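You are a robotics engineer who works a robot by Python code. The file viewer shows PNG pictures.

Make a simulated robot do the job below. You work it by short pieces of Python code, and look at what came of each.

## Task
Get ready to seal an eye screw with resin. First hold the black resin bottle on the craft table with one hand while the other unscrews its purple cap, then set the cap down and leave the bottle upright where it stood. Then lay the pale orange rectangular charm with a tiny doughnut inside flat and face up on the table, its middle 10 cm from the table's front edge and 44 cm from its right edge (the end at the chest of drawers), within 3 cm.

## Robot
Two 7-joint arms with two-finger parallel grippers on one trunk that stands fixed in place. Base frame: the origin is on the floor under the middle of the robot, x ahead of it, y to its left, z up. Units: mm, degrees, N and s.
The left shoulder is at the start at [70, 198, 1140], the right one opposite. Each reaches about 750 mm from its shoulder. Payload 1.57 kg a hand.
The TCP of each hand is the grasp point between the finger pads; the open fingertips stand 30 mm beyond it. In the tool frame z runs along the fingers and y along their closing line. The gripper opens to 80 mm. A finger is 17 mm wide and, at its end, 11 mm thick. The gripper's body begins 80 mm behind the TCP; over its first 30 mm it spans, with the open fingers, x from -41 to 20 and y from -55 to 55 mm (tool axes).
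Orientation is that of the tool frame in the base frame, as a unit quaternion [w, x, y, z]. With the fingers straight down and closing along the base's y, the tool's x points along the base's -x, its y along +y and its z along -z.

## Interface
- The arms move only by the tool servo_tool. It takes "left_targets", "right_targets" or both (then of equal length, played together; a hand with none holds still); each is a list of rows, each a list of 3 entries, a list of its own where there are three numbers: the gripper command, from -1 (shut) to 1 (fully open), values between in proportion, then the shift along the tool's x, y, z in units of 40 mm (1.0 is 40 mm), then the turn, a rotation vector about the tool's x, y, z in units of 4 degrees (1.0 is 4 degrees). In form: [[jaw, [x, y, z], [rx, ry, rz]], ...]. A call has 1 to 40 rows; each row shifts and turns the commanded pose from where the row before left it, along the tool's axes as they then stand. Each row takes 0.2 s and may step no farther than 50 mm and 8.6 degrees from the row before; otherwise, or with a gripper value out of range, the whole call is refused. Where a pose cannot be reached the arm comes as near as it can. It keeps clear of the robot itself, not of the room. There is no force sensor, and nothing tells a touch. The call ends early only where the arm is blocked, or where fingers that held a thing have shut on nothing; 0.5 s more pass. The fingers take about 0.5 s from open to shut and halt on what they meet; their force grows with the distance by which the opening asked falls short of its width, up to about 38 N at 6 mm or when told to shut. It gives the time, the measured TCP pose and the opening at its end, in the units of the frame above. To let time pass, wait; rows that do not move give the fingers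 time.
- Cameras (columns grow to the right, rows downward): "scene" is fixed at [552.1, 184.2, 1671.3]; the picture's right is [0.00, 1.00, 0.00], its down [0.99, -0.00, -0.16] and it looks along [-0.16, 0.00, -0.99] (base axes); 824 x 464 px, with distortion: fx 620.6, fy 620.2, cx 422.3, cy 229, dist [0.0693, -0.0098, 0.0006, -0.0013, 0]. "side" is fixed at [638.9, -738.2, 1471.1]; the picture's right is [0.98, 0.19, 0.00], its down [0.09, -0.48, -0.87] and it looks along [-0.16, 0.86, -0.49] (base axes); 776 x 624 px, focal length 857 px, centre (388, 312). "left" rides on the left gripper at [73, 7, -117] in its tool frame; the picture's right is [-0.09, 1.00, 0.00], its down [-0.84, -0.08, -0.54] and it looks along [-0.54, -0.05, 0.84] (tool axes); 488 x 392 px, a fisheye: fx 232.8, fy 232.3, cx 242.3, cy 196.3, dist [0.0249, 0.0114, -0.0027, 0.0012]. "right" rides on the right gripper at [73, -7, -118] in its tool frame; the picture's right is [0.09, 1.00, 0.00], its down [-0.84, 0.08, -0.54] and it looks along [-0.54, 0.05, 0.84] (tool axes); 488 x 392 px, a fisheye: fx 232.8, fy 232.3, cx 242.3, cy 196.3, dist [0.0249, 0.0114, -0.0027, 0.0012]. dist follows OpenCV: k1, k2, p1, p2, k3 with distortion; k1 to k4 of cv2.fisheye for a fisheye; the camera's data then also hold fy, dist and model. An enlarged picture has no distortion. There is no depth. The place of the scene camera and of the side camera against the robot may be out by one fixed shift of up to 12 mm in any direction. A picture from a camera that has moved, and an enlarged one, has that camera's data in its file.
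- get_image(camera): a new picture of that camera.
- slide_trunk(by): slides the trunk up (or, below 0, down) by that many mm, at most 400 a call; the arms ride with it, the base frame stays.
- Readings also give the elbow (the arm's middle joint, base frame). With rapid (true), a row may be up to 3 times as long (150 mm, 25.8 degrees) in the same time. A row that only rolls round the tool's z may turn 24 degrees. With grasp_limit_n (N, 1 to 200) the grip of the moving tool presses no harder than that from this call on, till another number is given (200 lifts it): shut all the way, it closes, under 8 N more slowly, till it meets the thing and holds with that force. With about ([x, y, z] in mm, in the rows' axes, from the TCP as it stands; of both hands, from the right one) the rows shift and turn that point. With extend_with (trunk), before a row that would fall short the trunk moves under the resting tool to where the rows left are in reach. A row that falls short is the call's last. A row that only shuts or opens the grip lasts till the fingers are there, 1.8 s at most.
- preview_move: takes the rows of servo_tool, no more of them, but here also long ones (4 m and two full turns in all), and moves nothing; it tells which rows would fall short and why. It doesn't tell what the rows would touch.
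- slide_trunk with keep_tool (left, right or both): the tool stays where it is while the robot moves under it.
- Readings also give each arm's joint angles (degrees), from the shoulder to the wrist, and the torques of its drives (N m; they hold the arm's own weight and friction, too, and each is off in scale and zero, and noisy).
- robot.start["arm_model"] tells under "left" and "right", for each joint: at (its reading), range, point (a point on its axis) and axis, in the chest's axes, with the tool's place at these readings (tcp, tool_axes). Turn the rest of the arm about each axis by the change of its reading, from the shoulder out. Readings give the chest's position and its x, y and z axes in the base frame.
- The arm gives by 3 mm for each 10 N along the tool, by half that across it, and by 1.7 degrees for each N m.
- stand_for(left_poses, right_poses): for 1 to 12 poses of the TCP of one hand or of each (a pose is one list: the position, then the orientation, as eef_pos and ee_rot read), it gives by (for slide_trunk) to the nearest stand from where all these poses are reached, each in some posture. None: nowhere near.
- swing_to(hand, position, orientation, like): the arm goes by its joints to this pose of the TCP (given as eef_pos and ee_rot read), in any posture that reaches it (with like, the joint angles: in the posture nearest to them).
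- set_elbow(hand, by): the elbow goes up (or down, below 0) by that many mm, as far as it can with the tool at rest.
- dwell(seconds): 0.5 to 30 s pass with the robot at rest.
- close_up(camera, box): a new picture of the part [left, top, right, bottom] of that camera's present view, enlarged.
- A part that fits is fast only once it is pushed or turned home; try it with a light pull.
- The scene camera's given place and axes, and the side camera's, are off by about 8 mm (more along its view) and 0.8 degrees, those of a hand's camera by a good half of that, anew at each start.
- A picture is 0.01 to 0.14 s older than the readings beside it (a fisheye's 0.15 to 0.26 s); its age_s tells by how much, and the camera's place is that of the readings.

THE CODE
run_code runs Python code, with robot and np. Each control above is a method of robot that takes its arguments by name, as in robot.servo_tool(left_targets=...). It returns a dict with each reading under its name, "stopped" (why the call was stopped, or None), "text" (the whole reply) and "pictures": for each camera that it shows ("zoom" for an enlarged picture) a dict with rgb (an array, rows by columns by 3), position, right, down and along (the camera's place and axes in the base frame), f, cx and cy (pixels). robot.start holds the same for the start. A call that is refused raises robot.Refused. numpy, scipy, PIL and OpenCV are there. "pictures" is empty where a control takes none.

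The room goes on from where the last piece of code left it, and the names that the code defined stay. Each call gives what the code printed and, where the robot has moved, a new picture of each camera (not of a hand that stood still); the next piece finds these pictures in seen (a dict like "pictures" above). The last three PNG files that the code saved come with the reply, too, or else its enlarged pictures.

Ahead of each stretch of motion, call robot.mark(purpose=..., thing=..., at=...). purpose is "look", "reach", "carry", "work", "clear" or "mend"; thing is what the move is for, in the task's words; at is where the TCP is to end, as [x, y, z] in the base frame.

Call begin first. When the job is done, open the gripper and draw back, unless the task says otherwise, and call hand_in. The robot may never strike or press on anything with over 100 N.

Request:
begin()

```text
The code runs in /workdir/runs/start0.
clock: 0.0
left_eef_pos: [378.6, 391.8, 1085.7]
left_ee_rot: [-0.001, 0.0, 1.0, -0.001]
left_grip_width: 80.1
left_joint angles: [3.8, 107.3, 17.2, 110.6, 114.2, -102.6, 25.4]
left_joint torques: [5.53, 8.12, 5.62, -2.75, -0.82, -0.14, 0.09]
left_elbow: [89.8, 433.0, 1223.8]
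right_eef_pos: [389.8, -8.2, 1111.1]
right_ee_rot: [0.001, 0.0, 1.0, -0.001]
right_grip_width: 80.1
right_joint angles: [106.5, 20.8, -76.8, 81.1, -76.9, 110.7, -115.4]
right_joint torques: [9.83, 0.37, 4.1, -3.19, 0.87, 0.06, 0.07]
right_elbow: [301.6, -258.6, 1215.3]
trunk travel left (down, up): [-713.0, 227.0]
chest position: [2.4, 1.4, 1140.0]
chest axes: [[1.0, 0.0004, -0.0023], [-0.0004, 1.0, -0.0012], [0.0023, 0.0012, 1.0]]
at 0 s; pictures: scene, right, left, side
```

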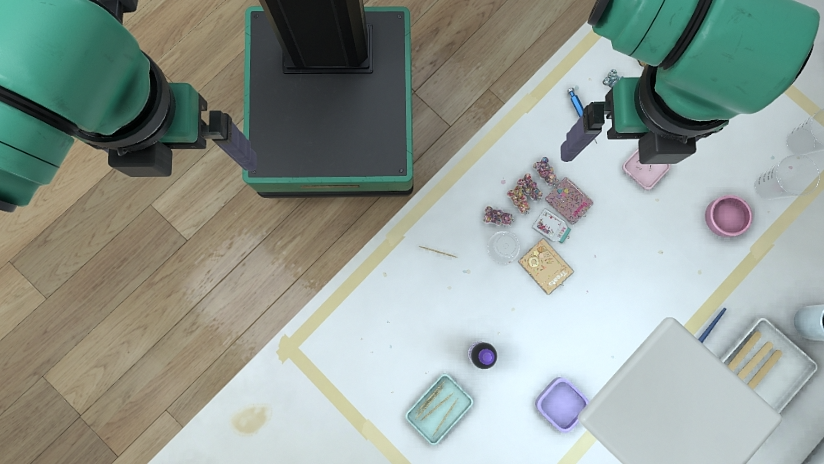

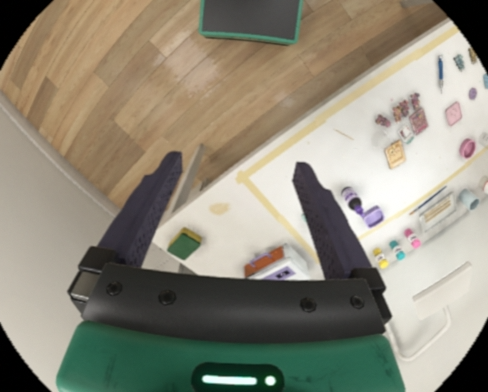

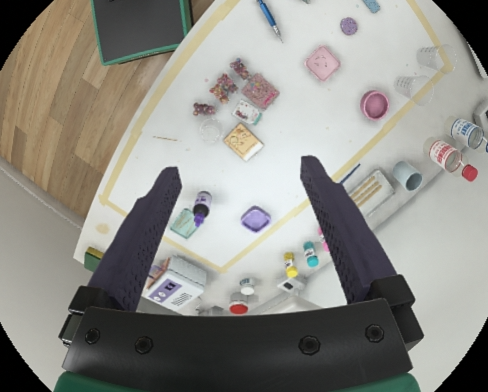

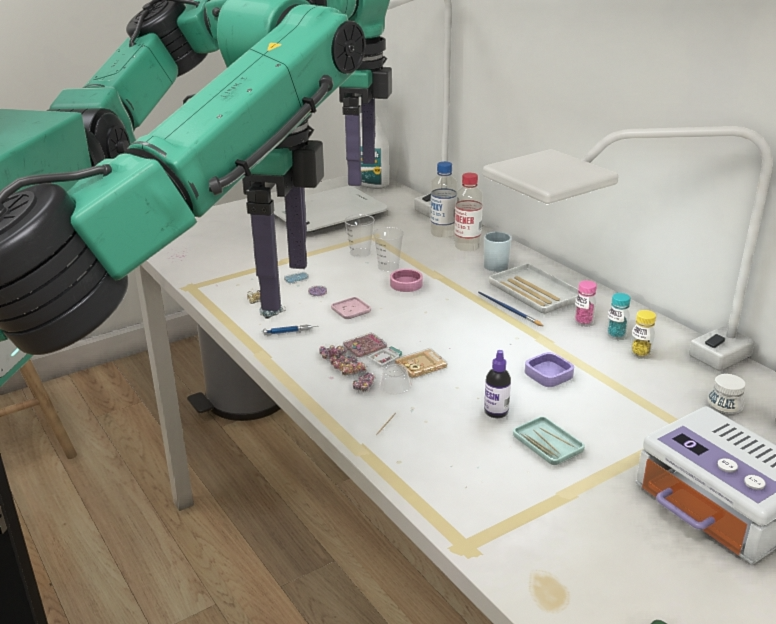

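```python
import cv2, json
from PIL import Image
print({k:(v if k not in('pictures','text') else None) for k,v in robot.start.items()})
for k,p in robot.start['pictures'].items():
    print(k,{a:b for a,b in p.items() if a!='rgb'})
z1=robot.close_up(camera='scene',box=[470,140,620,310])['pictures']['zoom']
z2=robot.close_up(camera='side',box=[300,310,460,420])['pictures']['zoom']
z3=robot.close_up(camera='side',box=[440,330,560,440])['pictures']['zoom']
print({a:b for a,b in z1.items() if a!='rgb'},z1['rgb'].shape)
```

```text
{'stopped': None, 'text': None, 'clock': 0.0, 'left_eef_pos': [378.6, 391.8, 1085.7], 'left_ee_rot': [-0.001, 0.0, 1.0, -0.001], 'left_grip_width': 80.1, 'left_joint angles': [3.8, 107.3, 17.2, 110.6, 114.2, -102.6, 25.4], 'left_joint torques': [5.53, 8.12, 5.62, -2.75, -0.82, -0.14, 0.09], 'left_elbow': [89.8, 433.0, 1223.8], 'right_eef_pos': [389.8, -8.2, 1111.1], 'right_ee_rot': [0.001, 0.0, 1.0, -0.001], 'right_grip_width': 80.1, 'right_joint angles': [106.5, 20.8, -76.8, 81.1, -76.9, 110.7, -115.4], 'right_joint torques': [9.83, 0.37, 4.1, -3.19, 0.87, 0.06, 0.07], 'right_elbow': [301.6, -258.6, 1215.3], 'trunk travel left (down, up)': [-713.0, 227.0], 'chest position': [2.4, 1.4, 1140.0], 'chest axes': [[1.0, 0.0004, -0.0023], [-0.0004, 1.0, -0.0012], [0.0023, 0.0012, 1.0]], 'pictures': None, 'arm_model': {'left': {'at': [3.82, 107.34, 17.2, 110.61, 114.16, -102.56, 25.39], 'range': [[-66.0, 170.0], [-23.0, 147.0], [-147.0, 147.0], [2.0, 144.0], [-164.0, 164.0], [-115.0, 115.0], [-172.0, 172.0]], 'point': [[67.4, 132.2, 0.6], [67.4, 197.0, 0.7], [65.8, 268.5, 23.1], [88.2, 433.0, 84.9], [177.2, 418.7, 116.1], [372.6, 389.4, 159.0], [372.8, 389.5, 104.0]], 'axis': [[0.0, -1.0, -0.0012], [0.9976, -0.0001, 0.0689], [0.0205, -0.9542, -0.2984], [0.3578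, 0.2857, -0.889], [-0.8811, 0.4187, -0.2201], [-0.4287, -0.9034, -0.0026], [-0.0035, -0.0012, 1.0]], 'slides': [False, False, False, False, False, False, False], 'tcp': [373.4, 389.6, -51.0], 'tool_axes': [[-1.0, -0.0001, -0.0035], [-0.0001, 1.0, 0.0012], [0.0035, 0.0012, -1.0]]}, 'right': {'at': [106.51, 20.78, -76.76, 81.15, -76.86, 110.68, -115.43], 'range': [[-66.0, 170.0], [-23.0, 147.0], [-147.0, 147.0], [2.0, 144.0], [-164.0, 164.0], [-115.0, 115.0], [-172.0, 172.0]], 'point': [[67.4, -134.9, 0.3], [67.4, -199.7, 0.2], [134.5, -226.3, 20.3], [298.5, -263.1, 75.9], [358.5, -199.7, 114.4], [384.2, -11.4, 183.4], [384.4, -11.2, 128.4]], 'axis': [[0.0, -1.0, -0.0012], [0.2865, 0.0011, -0.9581], [0.8958, -0.355, 0.2674], [-0.3566, -0.2151, 0.9091], [0.3999, 0.8443, 0.3567], [-0.9033, 0.429, -0.0028], [0.0042, 0.0022, -1.0]], 'slides': [False, False, False, False, False, False, False], 'tcp': [385.0, -10.9, -26.6], 'tool_axes': [[-1.0, -0.0003, -0.0042], [-0.0003, 1.0, 0.0022], [0.0042, 0.0022, -1.0]]}}}
scene {'position': array([ 552.1,  184.2, 1671.3]), 'right': array([0.0039, 1.    , 0.    ]), 'down': array([ 0.9879, -0.0038, -0.1552]), 'along': array([-1.552e-01,  6.000e-04, -9.879e-01]), 'f': 620.6, 'cx': 422.3, 'cy': 229.0, 'fy': 620.2, 'dist': array([ 0.0693, -0.0098,  0.0006, -0.0013,  0.    ]), 'model': 'radial', 'age_s': 0.088}
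right {'position': array([ 317.4,  -15.1, 1229.1]), 'right': array([-0.0935,  0.9956,  0.    ]), 'down': array([0.8375, 0.0787, 0.5408]), 'along': array([ 0.5384,  0.0506, -0.8411]), 'f': 232.8, 'cx': 242.3, 'cy': 196.3, 'fy': 232.3, 'dist': array([ 0.0249,  0.0114, -0.0027,  0.0012]), 'model': 'fisheye', 'age_s': 0.233}
left {'position': array([ 305.6,  398.7, 1203.4]), 'right': array([ 0.0893,  0.996 , -0.0015]), 'down': array([ 0.8371, -0.0742,  0.5421]), 'along': array([ 0.5399, -0.0497, -0.8403]), 'f': 232.8, 'cx': 242.3, 'cy': 196.3, 'fy': 232.3, 'dist': array([ 0.0249,  0.0114, -0.0027,  0.0012]), 'model': 'fisheye', 'age_s': 0.182}
side {'position': array([ 638.9, -738.2, 1471.1]), 'right': array([0.9826, 0.1858, 0.    ]), 'down': array([ 0.0908, -0.48  , -0.8725]), 'along': array([-0.1622,  0.8573, -0.4886]), 'f': 857.2, 'cx': 388.0, 'cy': 312.0, 'age_s': 0.083}
{'position': array([ 552.1,  184.2, 1671.3]), 'right': array([0.0039, 1.    , 0.    ]), 'down': array([ 0.9879, -0.0038, -0.1552]), 'along': array([-1.552e-01,  6.000e-04, -9.879e-01]), 'f': 1680.7, 'cx': 81.2, 'cy': 240.7, 'age_s': 0.088} (460, 824, 3)
at 0 s; pictures: 002_zoom.png, 003_zoom.png, 004_zoom.png
```

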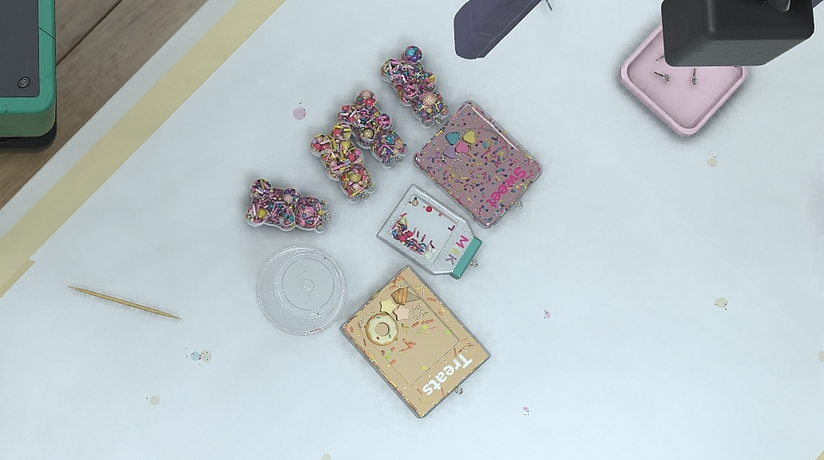

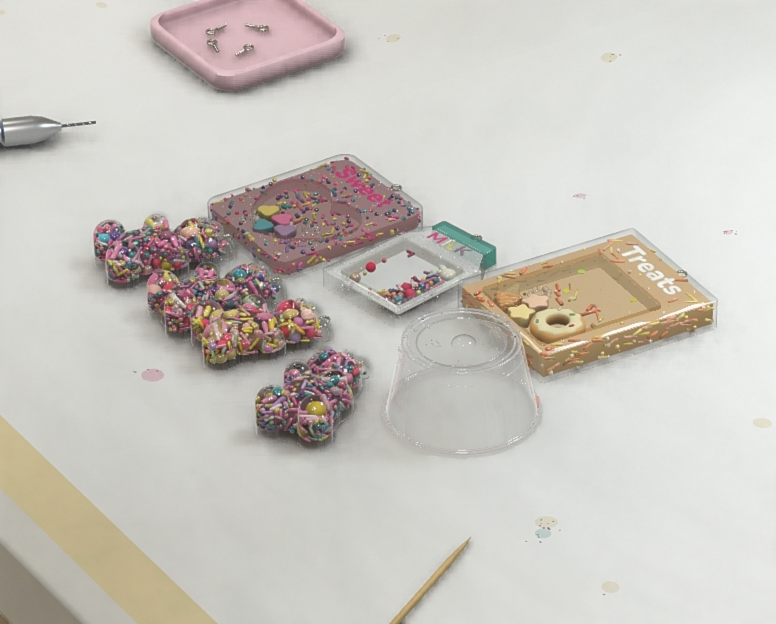

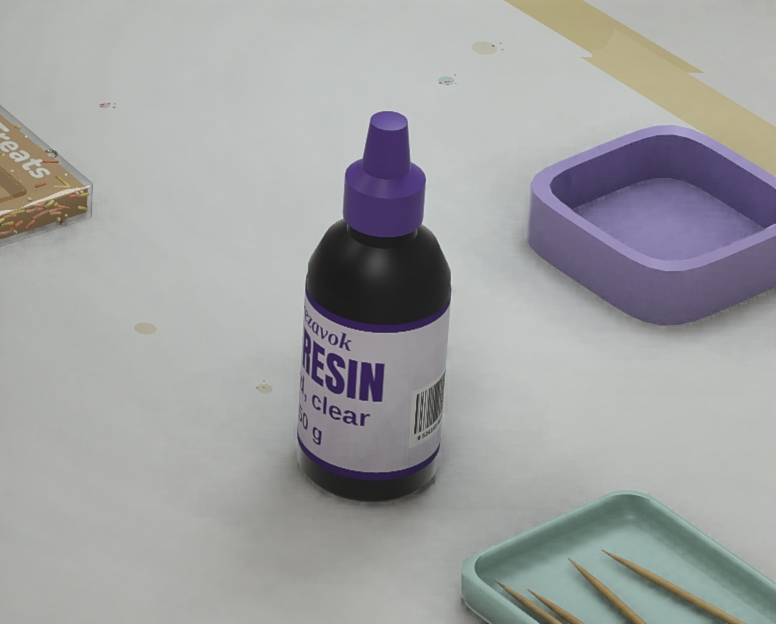

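```python
from scipy.spatial.transform import Rotation as Rot
S0=robot.start['pictures']
def ray(p,u,v):
    fx=p['f']; fy=p.get('fy',fx)
    K=np.array([[fx,0,p['cx']],[0,fy,p['cy']],[0,0,1.]])
    pt=np.array([[[u,v]]],float)
    m=p.get('model')
    if m=='fisheye': x,y=cv2.fisheye.undistortPoints(pt,K,np.array(p['dist'],float))[0,0]
    elif m=='radial': x,y=cv2.undistortPoints(pt,K,np.array(p['dist'],float))[0,0]
    else: x,y=(u-p['cx'])/fx,(v-p['cy'])/fy
    d=x*np.array(p['right'])+y*np.array(p['down'])+np.array(p['along'])
    return np.array(p['position'],float),d/np.linalg.norm(d)
def proj(p,P):
    P=np.atleast_2d(np.array(P,float))-p['position']
    Q=np.stack([P@p['right'],P@p['down'],P@p['along']],1)
    fx=p['f']; fy=p.get('fy',fx)
    K=np.array([[fx,0,p['cx']],[0,fy,p['cy']],[0,0,1.]])
    m=p.get('model')
    if m=='fisheye': return cv2.fisheye.projectPoints(Q[None],np.zeros(3),np.zeros(3),K,np.array(p['dist'],float))[0][0]
    d=np.array(p['dist'],float) if m=='radial' else np.zeros(5)
    return cv2.projectPoints(Q,np.zeros(3),np.zeros(3),K,d)[0][:,0]
def onz(p,u,v,z):
    o,d=ray(p,u,v); return o+d*(z-o[2])/d[2]
def tri(*obs):
    A=np.zeros((3,3));b=np.zeros(3);rs=[]
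    for p,u,v in obs:
        o,d=ray(p,u,v);M=np.eye(3)-np.outer(d,d);A+=M;b+=M@o;rs.append((M,o))
    X=np.linalg.solve(A,b)
    return X.round(1),[round(float(np.linalg.norm(M@(X-o))),1) for M,o in rs]
print('toothpick tip',tri((z1,180,318),(z2,470,538)))
print('doughnut',tri((z1,382,328),(z2,559,320)))
print('charm corner',tri((z1,493,354),(z2,633,229)), tri((z1,420,419),(z2,718,301)))
print('pink spot',tri((z1,299,111),(z2,152,375)))
print('spot',tri((z1,721,303),(z2,610,57)))
print('spot',tri((z1,155,400),(z2,610,587)))
z4=robot.close_up(camera='right',box=[130,160,290,288])['pictures']['zoom']
z5=robot.close_up(camera='scene',box=[400,310,600,440])['pictures']['zoom']
z6=robot.close_up(camera='left',box=[70,170,230,298])['pictures']['zoom']
```

```text
toothpick tip (array([458.9, 239.5, 753.4]), [7.8, 7.8])
doughnut (array([466.6, 348.9, 760.8]), [8.8, 8.8])
charm corner (array([481.1, 408.9, 759.5]), [9.1, 9.1]) (array([515.2, 367.6, 761.4]), [8.1, 8.1])
pink spot (array([344.4, 307.8, 753. ]), [9.5, 9.5])
spot (array([453.5, 538.1, 750.1]), [10.0, 10.0])
spot (array([503. , 225.3, 751.7]), [7.3, 7.3])
at 0 s; pictures: 005_zoom.png, 006_zoom.png, 007_zoom.png
```

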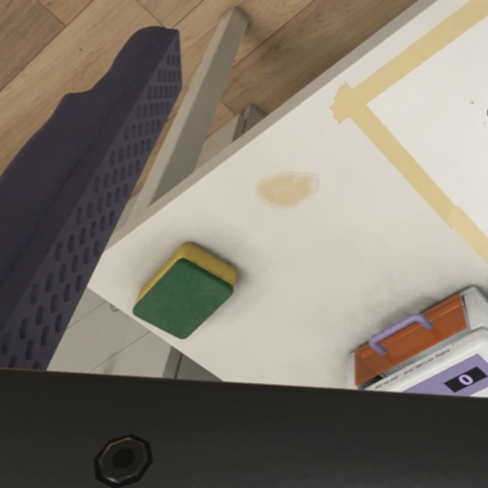

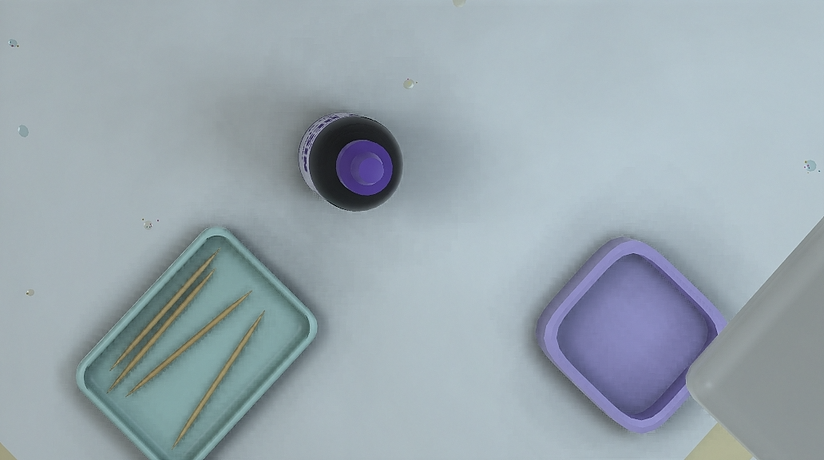

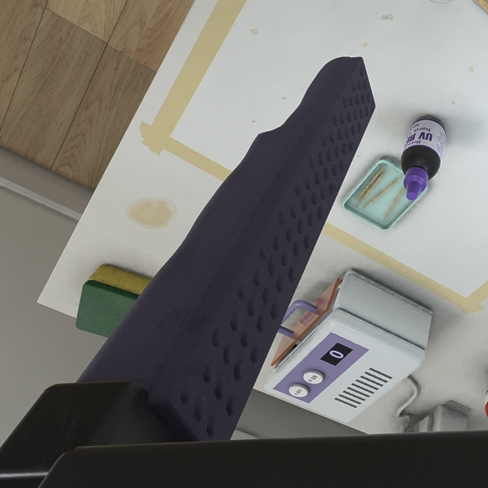

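```python
zl1=robot.close_up(camera='left',box=[140,50,290,170])['pictures']['zoom']
zl2=robot.close_up(camera='left',box=[160,150,290,254])['pictures']['zoom']
zr1=robot.close_up(camera='right',box=[310,90,450,230])['pictures']['zoom']
for n,z in (('zl1',zl1),('zl2',zl2),('zr1',zr1)):
    im=cv2.resize(z['rgb'],None,fx=2,fy=2,interpolation=cv2.INTER_CUBIC);Image.fromarray(im).save(n+'.png');print(n,z['rgb'].shape)
```

```text
zl1 (488, 488, 3)
zl2 (488, 488, 3)
zr1 (488, 488, 3)
at 0 s; pictures: zl1.png, zl2.png, zr1.png
```

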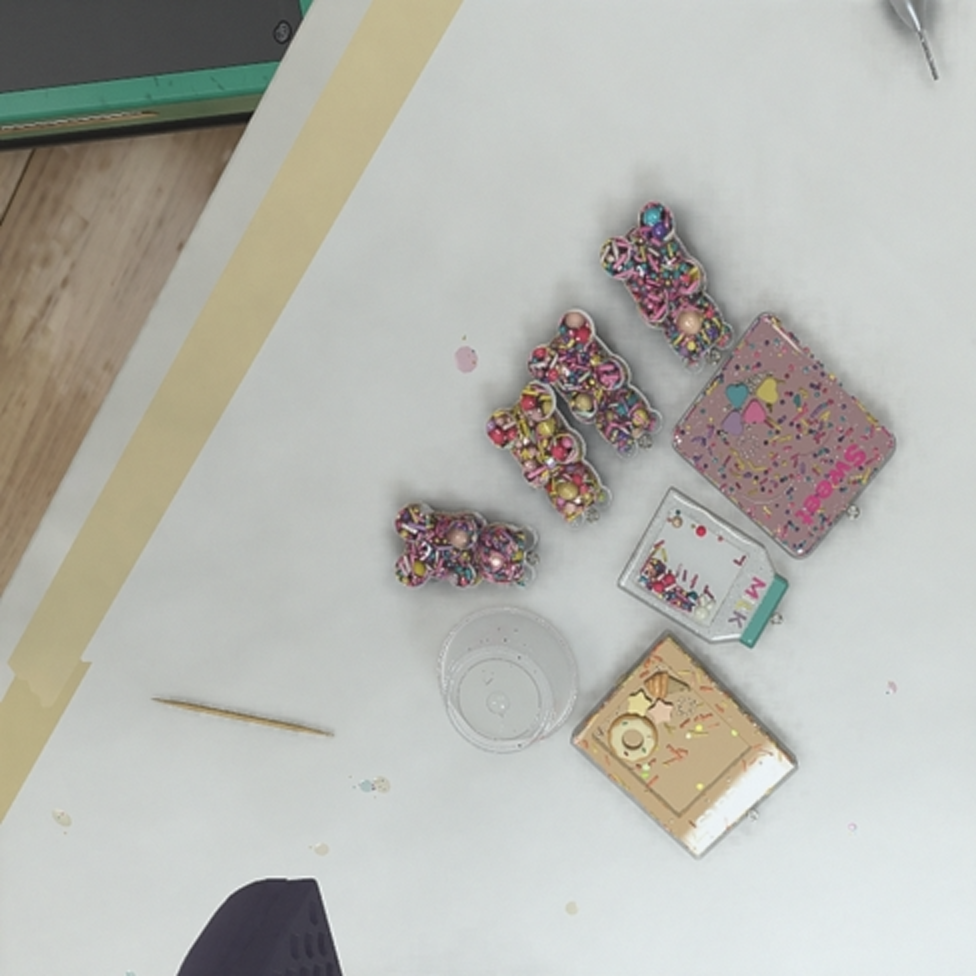

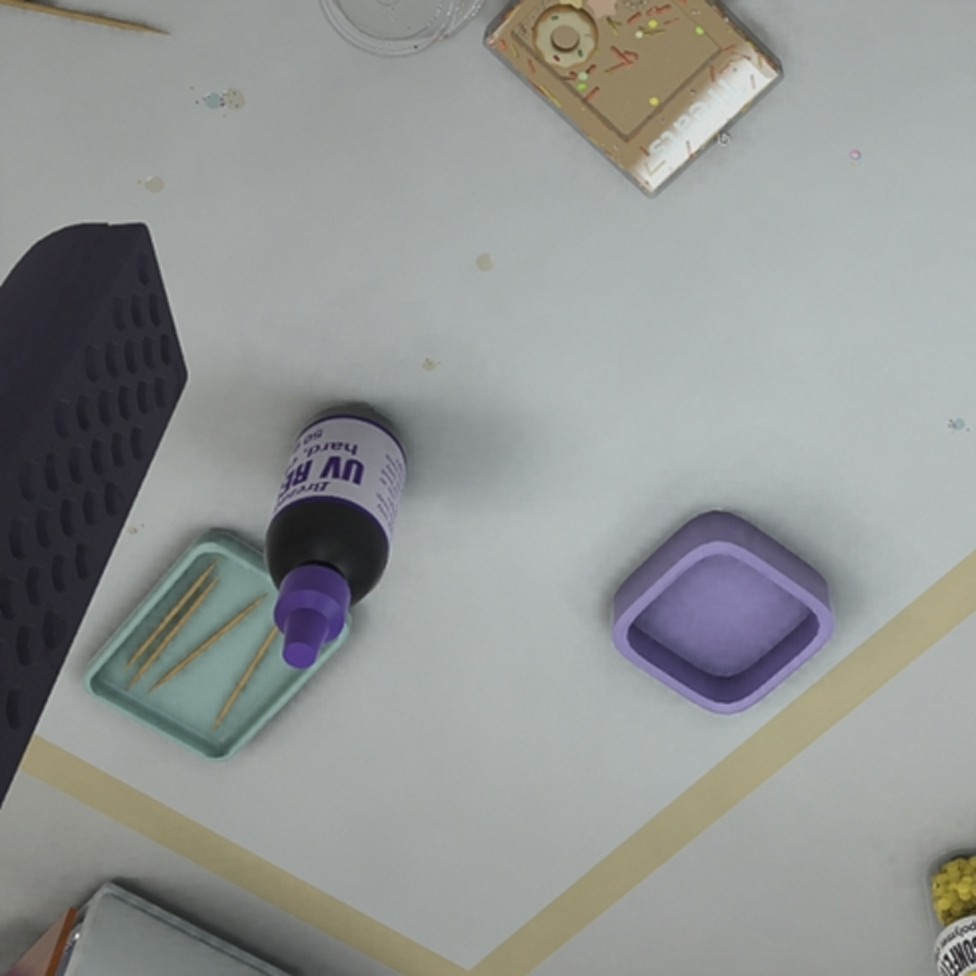

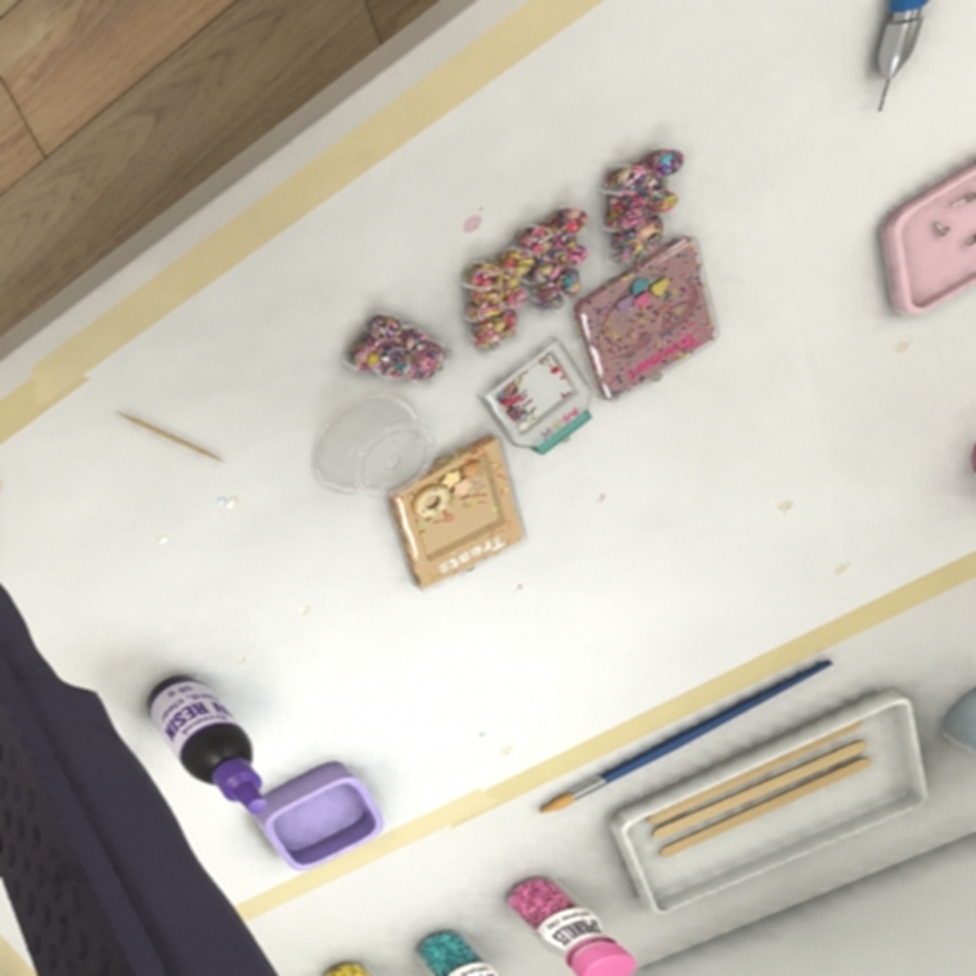

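```python
zf1=robot.close_up(camera='side',box=[230,230,350,326])['pictures']['zoom']
zf2=robot.close_up(camera='side',box=[310,110,430,206])['pictures']['zoom']
zf3=robot.close_up(camera='scene',box=[190,100,330,180])['pictures']['zoom']
zf4=robot.close_up(camera='scene',box=[510,90,650,170])['pictures']['zoom']
def Rq(q): return Rot.from_quat([q[1],q[2],q[3],q[0]]).as_matrix()
st=robot.start
def drawf(z,hand):
    im=z['rgb'].copy()
    R=Rq(st[hand+'_ee_rot']);t=np.array(st[hand+'_eef_pos'])
    for s in(-1,1):
        for x in(-8.5,8.5):
            for y in (40,):
                u,v=proj(z,t+R@np.array([x,s*y,30]))[0]
                cv2.circle(im,(int(round(u)),int(round(v))),2,(255,0,0),-1); print(hand,s,x,round(u,1),round(v,1))
    return im
Image.fromarray(drawf(zf1,'right')).save('a.png');Image.fromarray(drawf(zf2,'left')).save('b.png')
Image.fromarray(np.vstack([drawf(zf3,'right'),drawf(zf4,'left')])).save('c.png')
```

```text
right -1 -8.5 291.4 445.3
right -1 8.5 181.5 435.4
right 1 -8.5 440.4 213.6
right 1 8.5 338.4 205.2
left -1 -8.5 292.8 443.8
left -1 8.5 214.9 438.4
left 1 -8.5 370.6 321.3
left 1 8.5 296.8 316.5
right -1 -8.5 -34.0 389.5
right -1 8.5 -28.4 292.7
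right 1 -8.5 436.6 388.0
right 1 8.5 440.2 291.3
left -1 -8.5 451.0 412.8
left -1 8.5 446.8 320.1
left 1 -8.5 901.3 411.3
left 1 8.5 895.2 318.7
at 0 s; pictures: a.png, b.png, c.png
```

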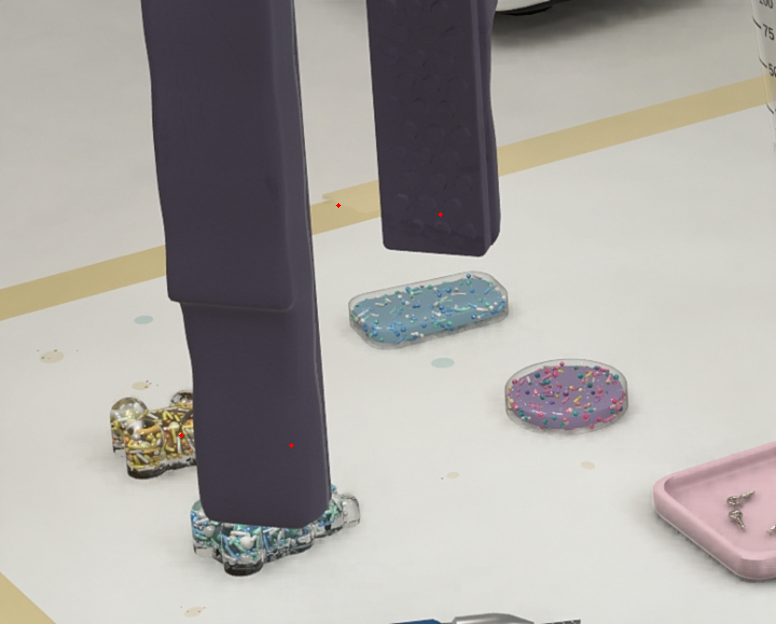

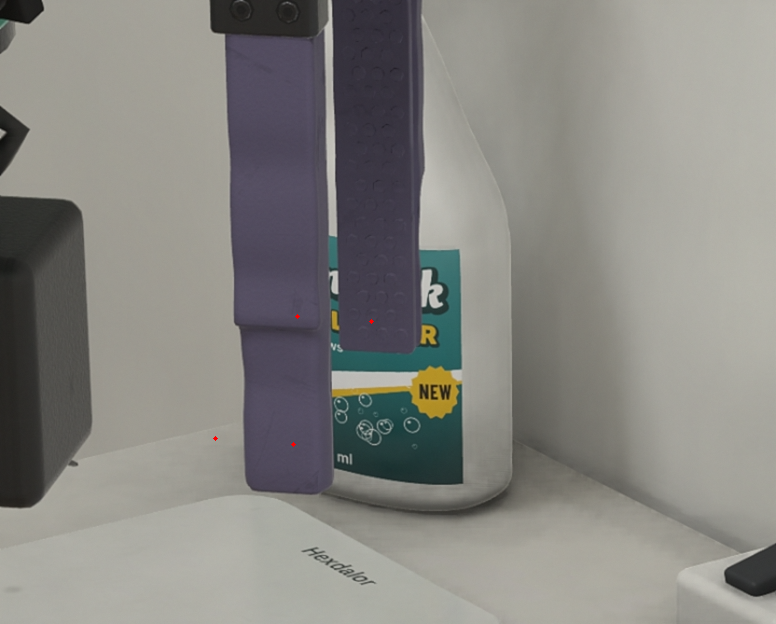

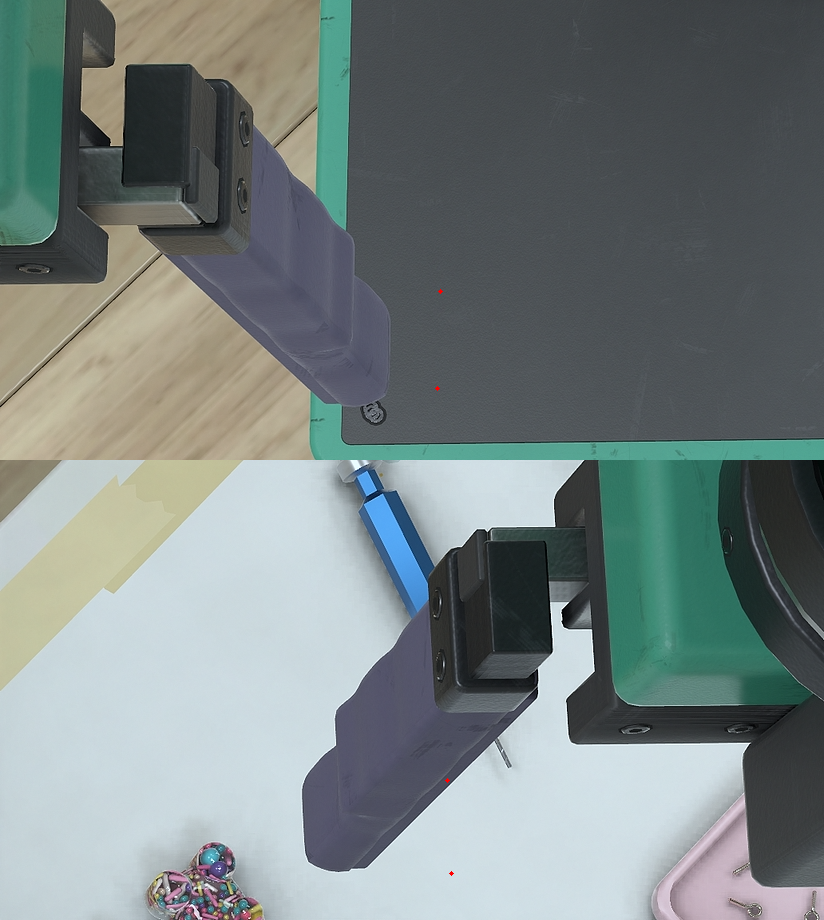

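```python
zl3=robot.close_up(camera='left',box=[270,120,370,220])['pictures']['zoom']
zr3=robot.close_up(camera='right',box=[220,130,330,240])['pictures']['zoom']
Image.fromarray(np.hstack([zl3['rgb'],zr3['rgb']])).save('a.png')
zs4=robot.close_up(camera='side',box=[330,400,610,624])['pictures']['zoom']
zc4=robot.close_up(camera='scene',box=[140,230,540,464])['pictures']['zoom']
Image.fromarray(zs4['rgb']).save('b.png');Image.fromarray(zc4['rgb']).save('c.png')
```

```text
at 0 s; pictures: a.png, b.png, c.png
```

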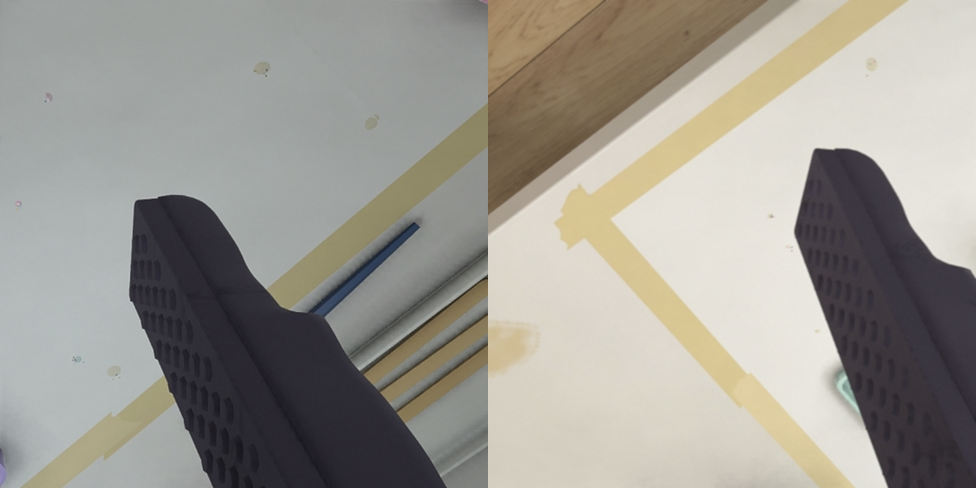

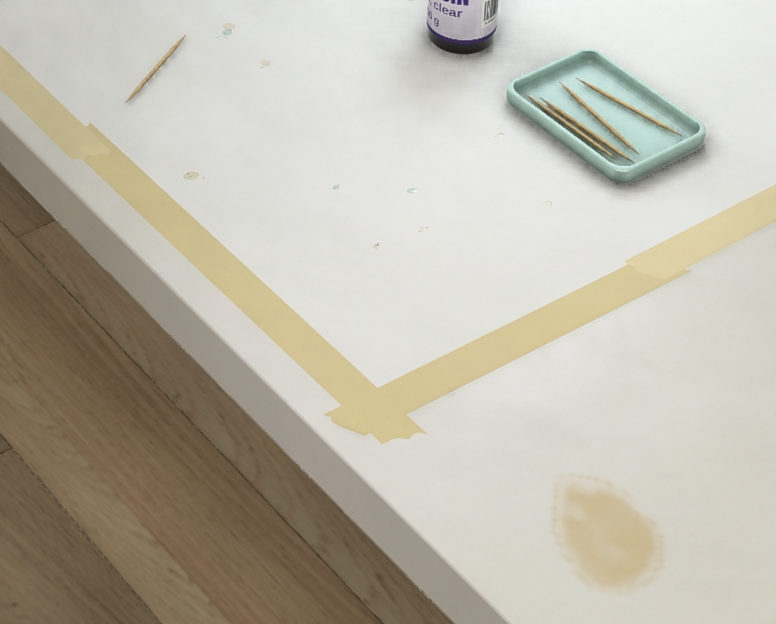

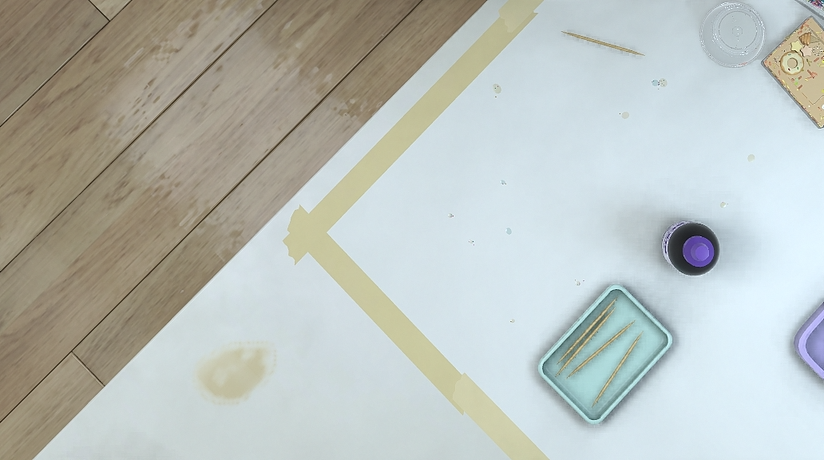

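```python
from scipy.optimize import least_squares
h=lambda u,v:((u+.5)/2-.5,(v+.5)/2-.5)
# name -> list of (cam, pic, u, v); flat = on the table
PT={
'tp1':[('scene',z1,180,318),('side',z2,470,538),('left',zl1,*h(333,735)),('right',zr1,*h(221,460))],
'tp2':[('scene',z1,68,286),('side',zs4,126,102),('left',zl1,*h(152,699)),('right',zr1,*h(118,412))],
'pink':[('scene',z1,299,111),('side',z2,152,375),('left',zl1,*h(465,359)),('right',zr1,*h(472,223))],
's1':[('scene',z1,721,303),('side',z2,610,57),('left',zl3,262,69),('right',zr1,*h(785,506))],
's2':[('scene',z1,155,400),('side',z2,610,587),('left',zl1,*h(321,849)),('right',zr1,*h(163,539))],
's3':[('scene',z1,547,314),('side',z2,579,196),('left',zl1,*h(892,687)),('right',zr1,*h(602,497))],
's4':[('scene',z5,409,83),('side',z3,264,388),('left',zl2,*h(429,364)),('right',zr1,*h(242,660))],
's5':[('scene',z5,811,165),('side',z3,446,80),('left',zl2,*h(956,424)),('right',zr1,*h(483,734))],
's6':[('scene',zc4,497,89),('side',zs4,191,176),('left',zl1,*h(62,818)),('right',zr3,871-488,64)],
'tapec':[('scene',zc4,327,233),('side',zs4,378,387),('right',zr3,610-488,216),('left',z6,169,137)],
'tapej':[('scene',zc4,464,373),('side',zs4,626,263),('right',zr3,748-488,373)],
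's7':[('scene',zc4,451,215),('side',zs4,376,245),('right',zr3,771-488,216)],
}
FREE={
'captop':[('scene',z5,367,169),('side',z3,389,120),('left',zl2,*h(299,655)),('right',zr1,*h(258,805))],
'dn':[('scene',z1,382,328),('side',z2,559,319),('left',zl1,*h(633,738)),('right',zr1,*h(433,503))],
'drill':[('scene',zf4,509,307),('side',z2,95,123),('left',zl1,*h(936,78)),('right',zr1,*h(880,110))],
}
def tw(hand,p): return np.array(st[hand+'_eef_pos'])+Rq(st[hand+'_ee_rot'])@np.array(p,float)
KN=[('side',zf1,384,249,tw('right',(8.5,40,30))),('side',zf1,488,257,tw('right',(-8.5,40,30))),
('side',zf2,340,349,tw('left',(8.5,40,30))),('side',zf2,414,354,tw('left',(-8.5,40,30))),
('scene',zf3,330,403,tw('right',(-8.5,40,30))),('scene',zf4,367,407,tw('left',(-8.5,-40,30))),
('left',zl2,*h(146,224),tw('left',(8.5,-40,30))),('left',zl2,*h(187,377),tw('left',(-8.5,-40,30))),
('left',zl3,135,200,tw('left',(8.5,40,30))),('left',zl3,129,295,tw('left',(-8.5,40,30))),
('right',z4,179,30,tw('right',(8.5,-40,30))),('right',z4,182,88,tw('right',(-8.5,-40,30))),
('right',zr3,815-488,149,tw('right',(8.5,40,30))),('right',zr3,794-488,232,tw('right',(-8.5,40,30)))]
cams=['scene','side','left','right']
def corr(p,c):
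    R=Rot.from_rotvec(np.radians(c[3:])).as_matrix();q=dict(p)
    q['position']=np.array(p['position'])+c[:3]
    for k in('right','down','along'):q[k]=R@np.array(p[k])
    return q
def perp(p,u,v,X):
    o,d=ray(p,u,v);w=X-o;return w-d*(w@d)
x0=np.concatenate([np.zeros(24),[750]]+[onz(o[0][1],o[0][2],o[0][3],750)[:2] for o in PT.values()]+[tri(*[a[1:] for a in o])[0] for o in FREE.values()])
def res(x,show=False):
    C={c:x[6*i:6*i+6] for i,c in enumerate(cams)};r=[];i=25
    for n,o in list(PT.items())+list(FREE.items()):
        if n in PT: X=np.array([x[i],x[i+1],x[24]+(1 if n.startswith('tp') else 0)]);i+=2
        else: X=x[i:i+3];i+=3
        e=[perp(corr(p,C[c]),u,v,X) for c,p,u,v in o];r+=[a/0.4 for a in e]
        if show: print(n,X.round(1),[round(np.linalg.norm(a),2) for a in e])
    for c,p,u,v,X in KN:
        e=perp(corr(p,C[c]),u,v,X);r.append(e/0.8)
        if show: print(c,e.round(2))
    for c in cams:
        s=(10,0.8) if c in('scene','side') else (3.5,0.4)
        r+=[C[c][:3]/s[0],C[c][3:]/s[1]]
    return np.concatenate(r)
sol=least_squares(res,x0);res(sol.x,True)
CC={c:sol.x[6*i:6*i+6] for i,c in enumerate(cams)};print({c:v.round(2) for c,v in CC.items()},sol.x[24])
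cov=np.linalg.inv(sol.jac.T@sol.jac);print(np.sqrt(np.diag(cov))[24:].round(1))
```

```text
tp1 [451.1 260.  748.8] [np.float64(0.18), np.float64(0.21), np.float64(0.48), np.float64(0.84)]
tp2 [432.4 199.4 748.8] [np.float64(0.22), np.float64(0.13), np.float64(0.15), np.float64(0.36)]
pink [336.7 329.9 747.8] [np.float64(0.82), np.float64(0.15), np.float64(0.33), np.float64(0.38)]
s1 [447.4 559.5 747.8] [np.float64(0.13), np.float64(0.13), np.float64(0.33), np.float64(0.16)]
s2 [495.2 245.2 747.8] [np.float64(0.3), np.float64(0.07), np.float64(0.27), np.float64(0.06)]
s3 [451.7 462.3 747.8] [np.float64(0.28), np.float64(0.26), np.float64(0.06), np.float64(0.15)]
s4 [562.  315.5 747.8] [np.float64(0.1), np.float64(0.01), np.float64(0.13), np.float64(0.15)]
s5 [598.  478.4 747.8] [np.float64(0.2), np.float64(0.09), np.float64(0.37), np.float64(0.28)]
s6 [474.3 150.4 747.8] [np.float64(0.32), np.float64(0.45), np.float64(0.25), np.float64(0.19)]
tapec [576.7  26.  747.8] [np.float64(0.64), np.float64(0.2), np.float64(1.05), np.float64(0.25)]
tapej [678.2 124.7 747.8] [np.float64(0.41), np.float64(0.13), np.float64(0.36)]
s7 [566.2 116.4 747.8] [np.float64(0.32), np.float64(0.34), np.float64(0.65)]
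captop [590.4 286.  849.5] [np.float64(0.96), np.float64(0.5), np.float64(0.34), np.float64(0.77)]
dn [459.4 369.3 757.7] [np.float64(0.34), np.float64(0.45), np.float64(0.59), np.float64(0.44)]
drill [280.6 473.5 752.4] [np.float64(0.26), np.float64(0.21), np.float64(0.22), np.float64(0.21)]
side [0.05 0.13 0.23]
side [-0.08  0.1   0.24]
side [-0.04  0.02  0.07]
side [0.05 0.08 0.2 ]
scene [ 0.06 -1.39  0.35]
scene [ 0.27 -0.35 -0.17]
left [-0.25  0.77 -0.39]
left [ 0.48  0.92 -0.06]
left [-0.29 -0.6  -0.27]
left [ 0.14 -0.55 -0.05]
right [-0.38  0.9  -0.38]
right [ 0.35  1.   -0.06]
right [-0.49 -0.39 -0.33]
right [ 0.29 -0.36  0.05]
{'scene': array([-6.77,  3.26, -8.06,  1.06, -0.35, -0.82]), 'side': array([-5.31, 10.11, -3.95,  0.24,  0.48,  0.17]), 'left': array([  4.04,   1.38, -10.91,  -0.1 ,  -0.08,   0.  ]), 'right': array([ 0.74,  2.34,  1.67, -0.01, -0.25,  0.02])} 747.7607922510688
[1.  0.7 0.6 0.7 0.6 0.7 0.7 0.8 1.2 0.7 0.6 0.7 0.9 0.8 0.8 0.9 1.1 0.7
 0.6 0.9 0.7 1.1 0.8 0.9 0.6 0.7 0.7 0.8 0.7 0.7 1.1 0.8 0.9 1.2]
at 0 s; pictures: none, as the robot has not moved
```

```python
ZT=748.
c_=lambda cam,p:corr(p,CC[cam])
fe=[onz(c_('scene',zc4),u,v,ZT) for u,v in[(33,459),(104,386),(486,0)]]+[onz(c_('left',zl1),*h(u,v),ZT) for u,v in[(0,600),(313,0)]]+[onz(c_('side',zs4),u,v,ZT) for u,v in[(0,122),(510,623)]]+[onz(c_('left',z6),37,302,ZT)]
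print(np.round(fe,1))
re_=[onz(c_('right',z4),u,v,ZT) for u,v in[(88,288),(170,345),(222,380)]]+[onz(c_('left',z6),u,v,ZT) for u,v in[(37,302),(75,317),(253,389),(365,433)]]
print(np.round(re_,1))
print('front r',[onz(c_('right',z4),u,v,ZT).round(1) for u,v in[(106,250),(437,0)]])
ch=[tri((c_('scene',z1),*a),(c_('side',z2),*b),(c_('left',zl1),*h(*c))) for a,b,c in[((493,354),(633,229),(798,764)),((420,419),(718,301),(699,858)),((340,328),(542,350),(570,741)),((408,264),(459,281),(667,636))]]
print(ch)
print('cup',tri((c_('scene',z1),307,286),(c_('side',z2),464,341),(c_('left',zl1),*h(498,703))))
sc=c_('scene',S0['scene']);sd=c_('side',S0['side'])
print('lamp',[tri((sc,*a),(sd,*b)) for a,b in[((579,418),(548,196)),((671,317),(484,168)),((781,417),(553,151))]])
zb=robot.close_up(camera='side',box=[455,343,545,423])['pictures']['zoom']
zlamp=robot.close_up(camera='side',box=[460,100,776,354])['pictures']['zoom']
zch=robot.close_up(camera='scene',box=[480,215,600,300])['pictures']['zoom']
```

```text
[[ 730.2 -178.7  748. ]
 [ 681.5 -130.9  748. ]
 [ 407.8  142.9  748. ]
 [ 394.6  157.8  748. ]
 [ 247.8  304.   748. ]
 [ 374.5  173.7  748. ]
 [ 639.4  -89.   748. ]
 [ 803.  -249.2  748. ]]
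[[ 821.  -239.9  748. ]
 [ 902.  -159.6  748. ]
 [ 957.6 -102.3  748. ]
 [ 803.  -249.2  748. ]
 [ 834.9 -217.1  748. ]
 [1010.7  -46.   748. ]
 [1142.    86.5  748. ]]
front r [array([ 765.9, -215.2,  748. ]), array([479.9,  71.3, 748. ])]
[(array([474.3, 428.2, 757.4]), [0.7, 0.5, 0.9]), (array([508. , 388.4, 757.3]), [1.1, 0.6, 0.9]), (array([458.1, 346.7, 759.7]), [1.2, 0.6, 1.0]), (array([424.5, 384.8, 758.4]), [0.1, 0.3, 0.3])]
cup (array([437.3, 326.6, 774.1]), [0.3, 0.1, 0.2])
lamp [(array([ 636.4,  344.6, 1056.8]), [0.6, 0.6]), (array([ 544.1,  438.8, 1056.9]), [0.7, 0.7]), (array([ 637.7,  532.3, 1056.4]), [1.4, 1.4])]
at 0 s; pictures: 019_zoom.png, 020_zoom.png, 021_zoom.png
```

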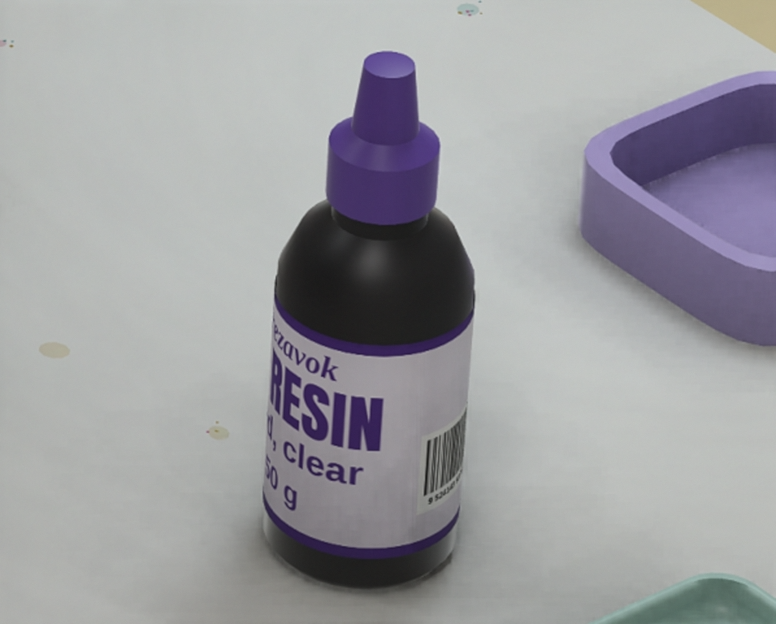

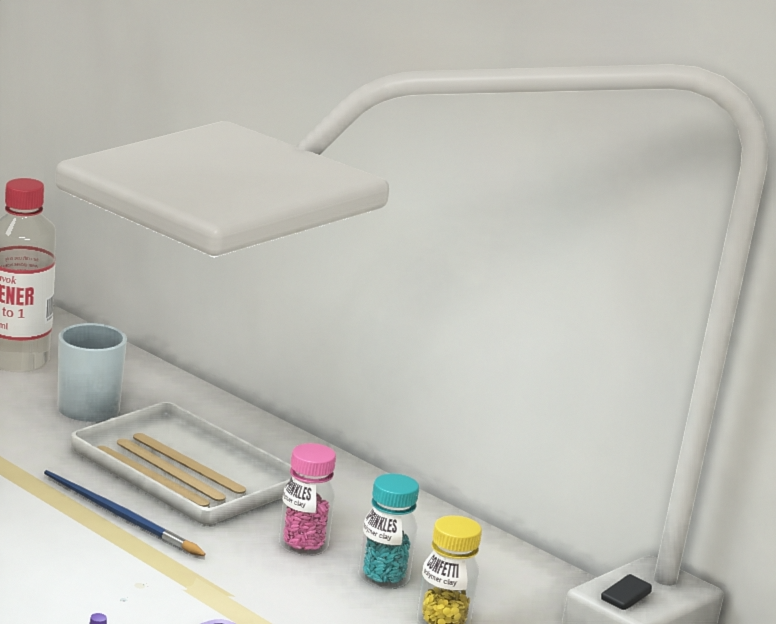

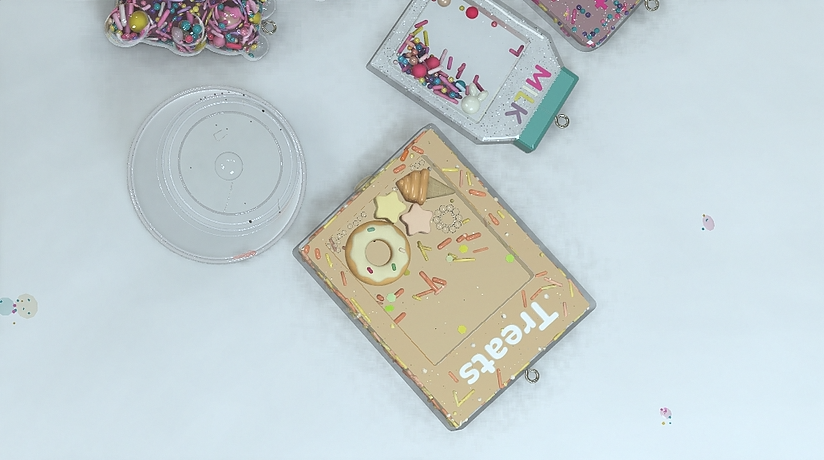

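```python
B=np.array([590.4,286.0])
def prof(p,u,v):
    o,d=ray(p,u,v);t=((B-o[:2])@d[:2])/(d[:2]@d[:2]);X=o+t*d
    n=np.array([d[1],-d[0]]);n/=np.linalg.norm(n)
    return round((X[:2]-B)@n,1),round(X[2],1)
pz=c_('side',zb)
for n,u,v in[('top',363,64),('top',415,66),('cone',353,127),('cone',419,131),('cyl top',329,141),('cyl top',440,146),('cyl bot',326,194),('cyl bot',436,199),('sh',277,275),('sh',475,286),('bot',262,530),('bot',457,542)]:print(n,prof(pz,u,v))
zg=robot.close_up(camera='side',box=[180,0,440,320])['pictures']['zoom']
im=cv2.resize(zg['rgb'],None,fx=1.6,fy=1.6,interpolation=cv2.INTER_CUBIC)
for hand in('left','right'):
  for P in[(0,0,0),(0,0,-80),(73,0,-117),(-41,0,-80),(-41,0,-110),(-60,0,-110),(-60,0,-150),(0,0,-210)]:
    u,v=proj(c_('side',zg),tw(hand,P))[0]*1.6;cv2.circle(im,(int(u),int(v)),3,(255,0,0),-1);cv2.putText(im,str(P),(int(u)+4,int(v)),0,0.4,(255,255,0),1)
Image.fromarray(im).save('a.png')
zg2=robot.close_up(camera='scene',box=[540,0,824,180])['pictures']['zoom'];Image.fromarray(zg2['rgb']).save('b.png')
zg3=robot.close_up(camera='scene',box=[0,0,300,230])['pictures']['zoom'];Image.fromarray(zg3['rgb']).save('c.png')
```

```text
top (np.float64(-4.2), np.float64(849.4))
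top (np.float64(4.9), np.float64(849.7))
cone (np.float64(-5.3), np.float64(836.2))
cone (np.float64(6.3), np.float64(836.4))
cyl top (np.float64(-9.3), np.float64(833.0))
cyl top (np.float64(10.2), np.float64(833.6))
cyl bot (np.float64(-9.3), np.float64(821.9))
cyl bot (np.float64(10.1), np.float64(822.5))
sh (np.float64(-17.1), np.float64(804.1))
sh (np.float64(18.1), np.float64(804.9))
bot (np.float64(-17.2), np.float64(748.2))
bot (np.float64(18.3), np.float64(749.0))
at 0 s; pictures: a.png, b.png, c.png
```

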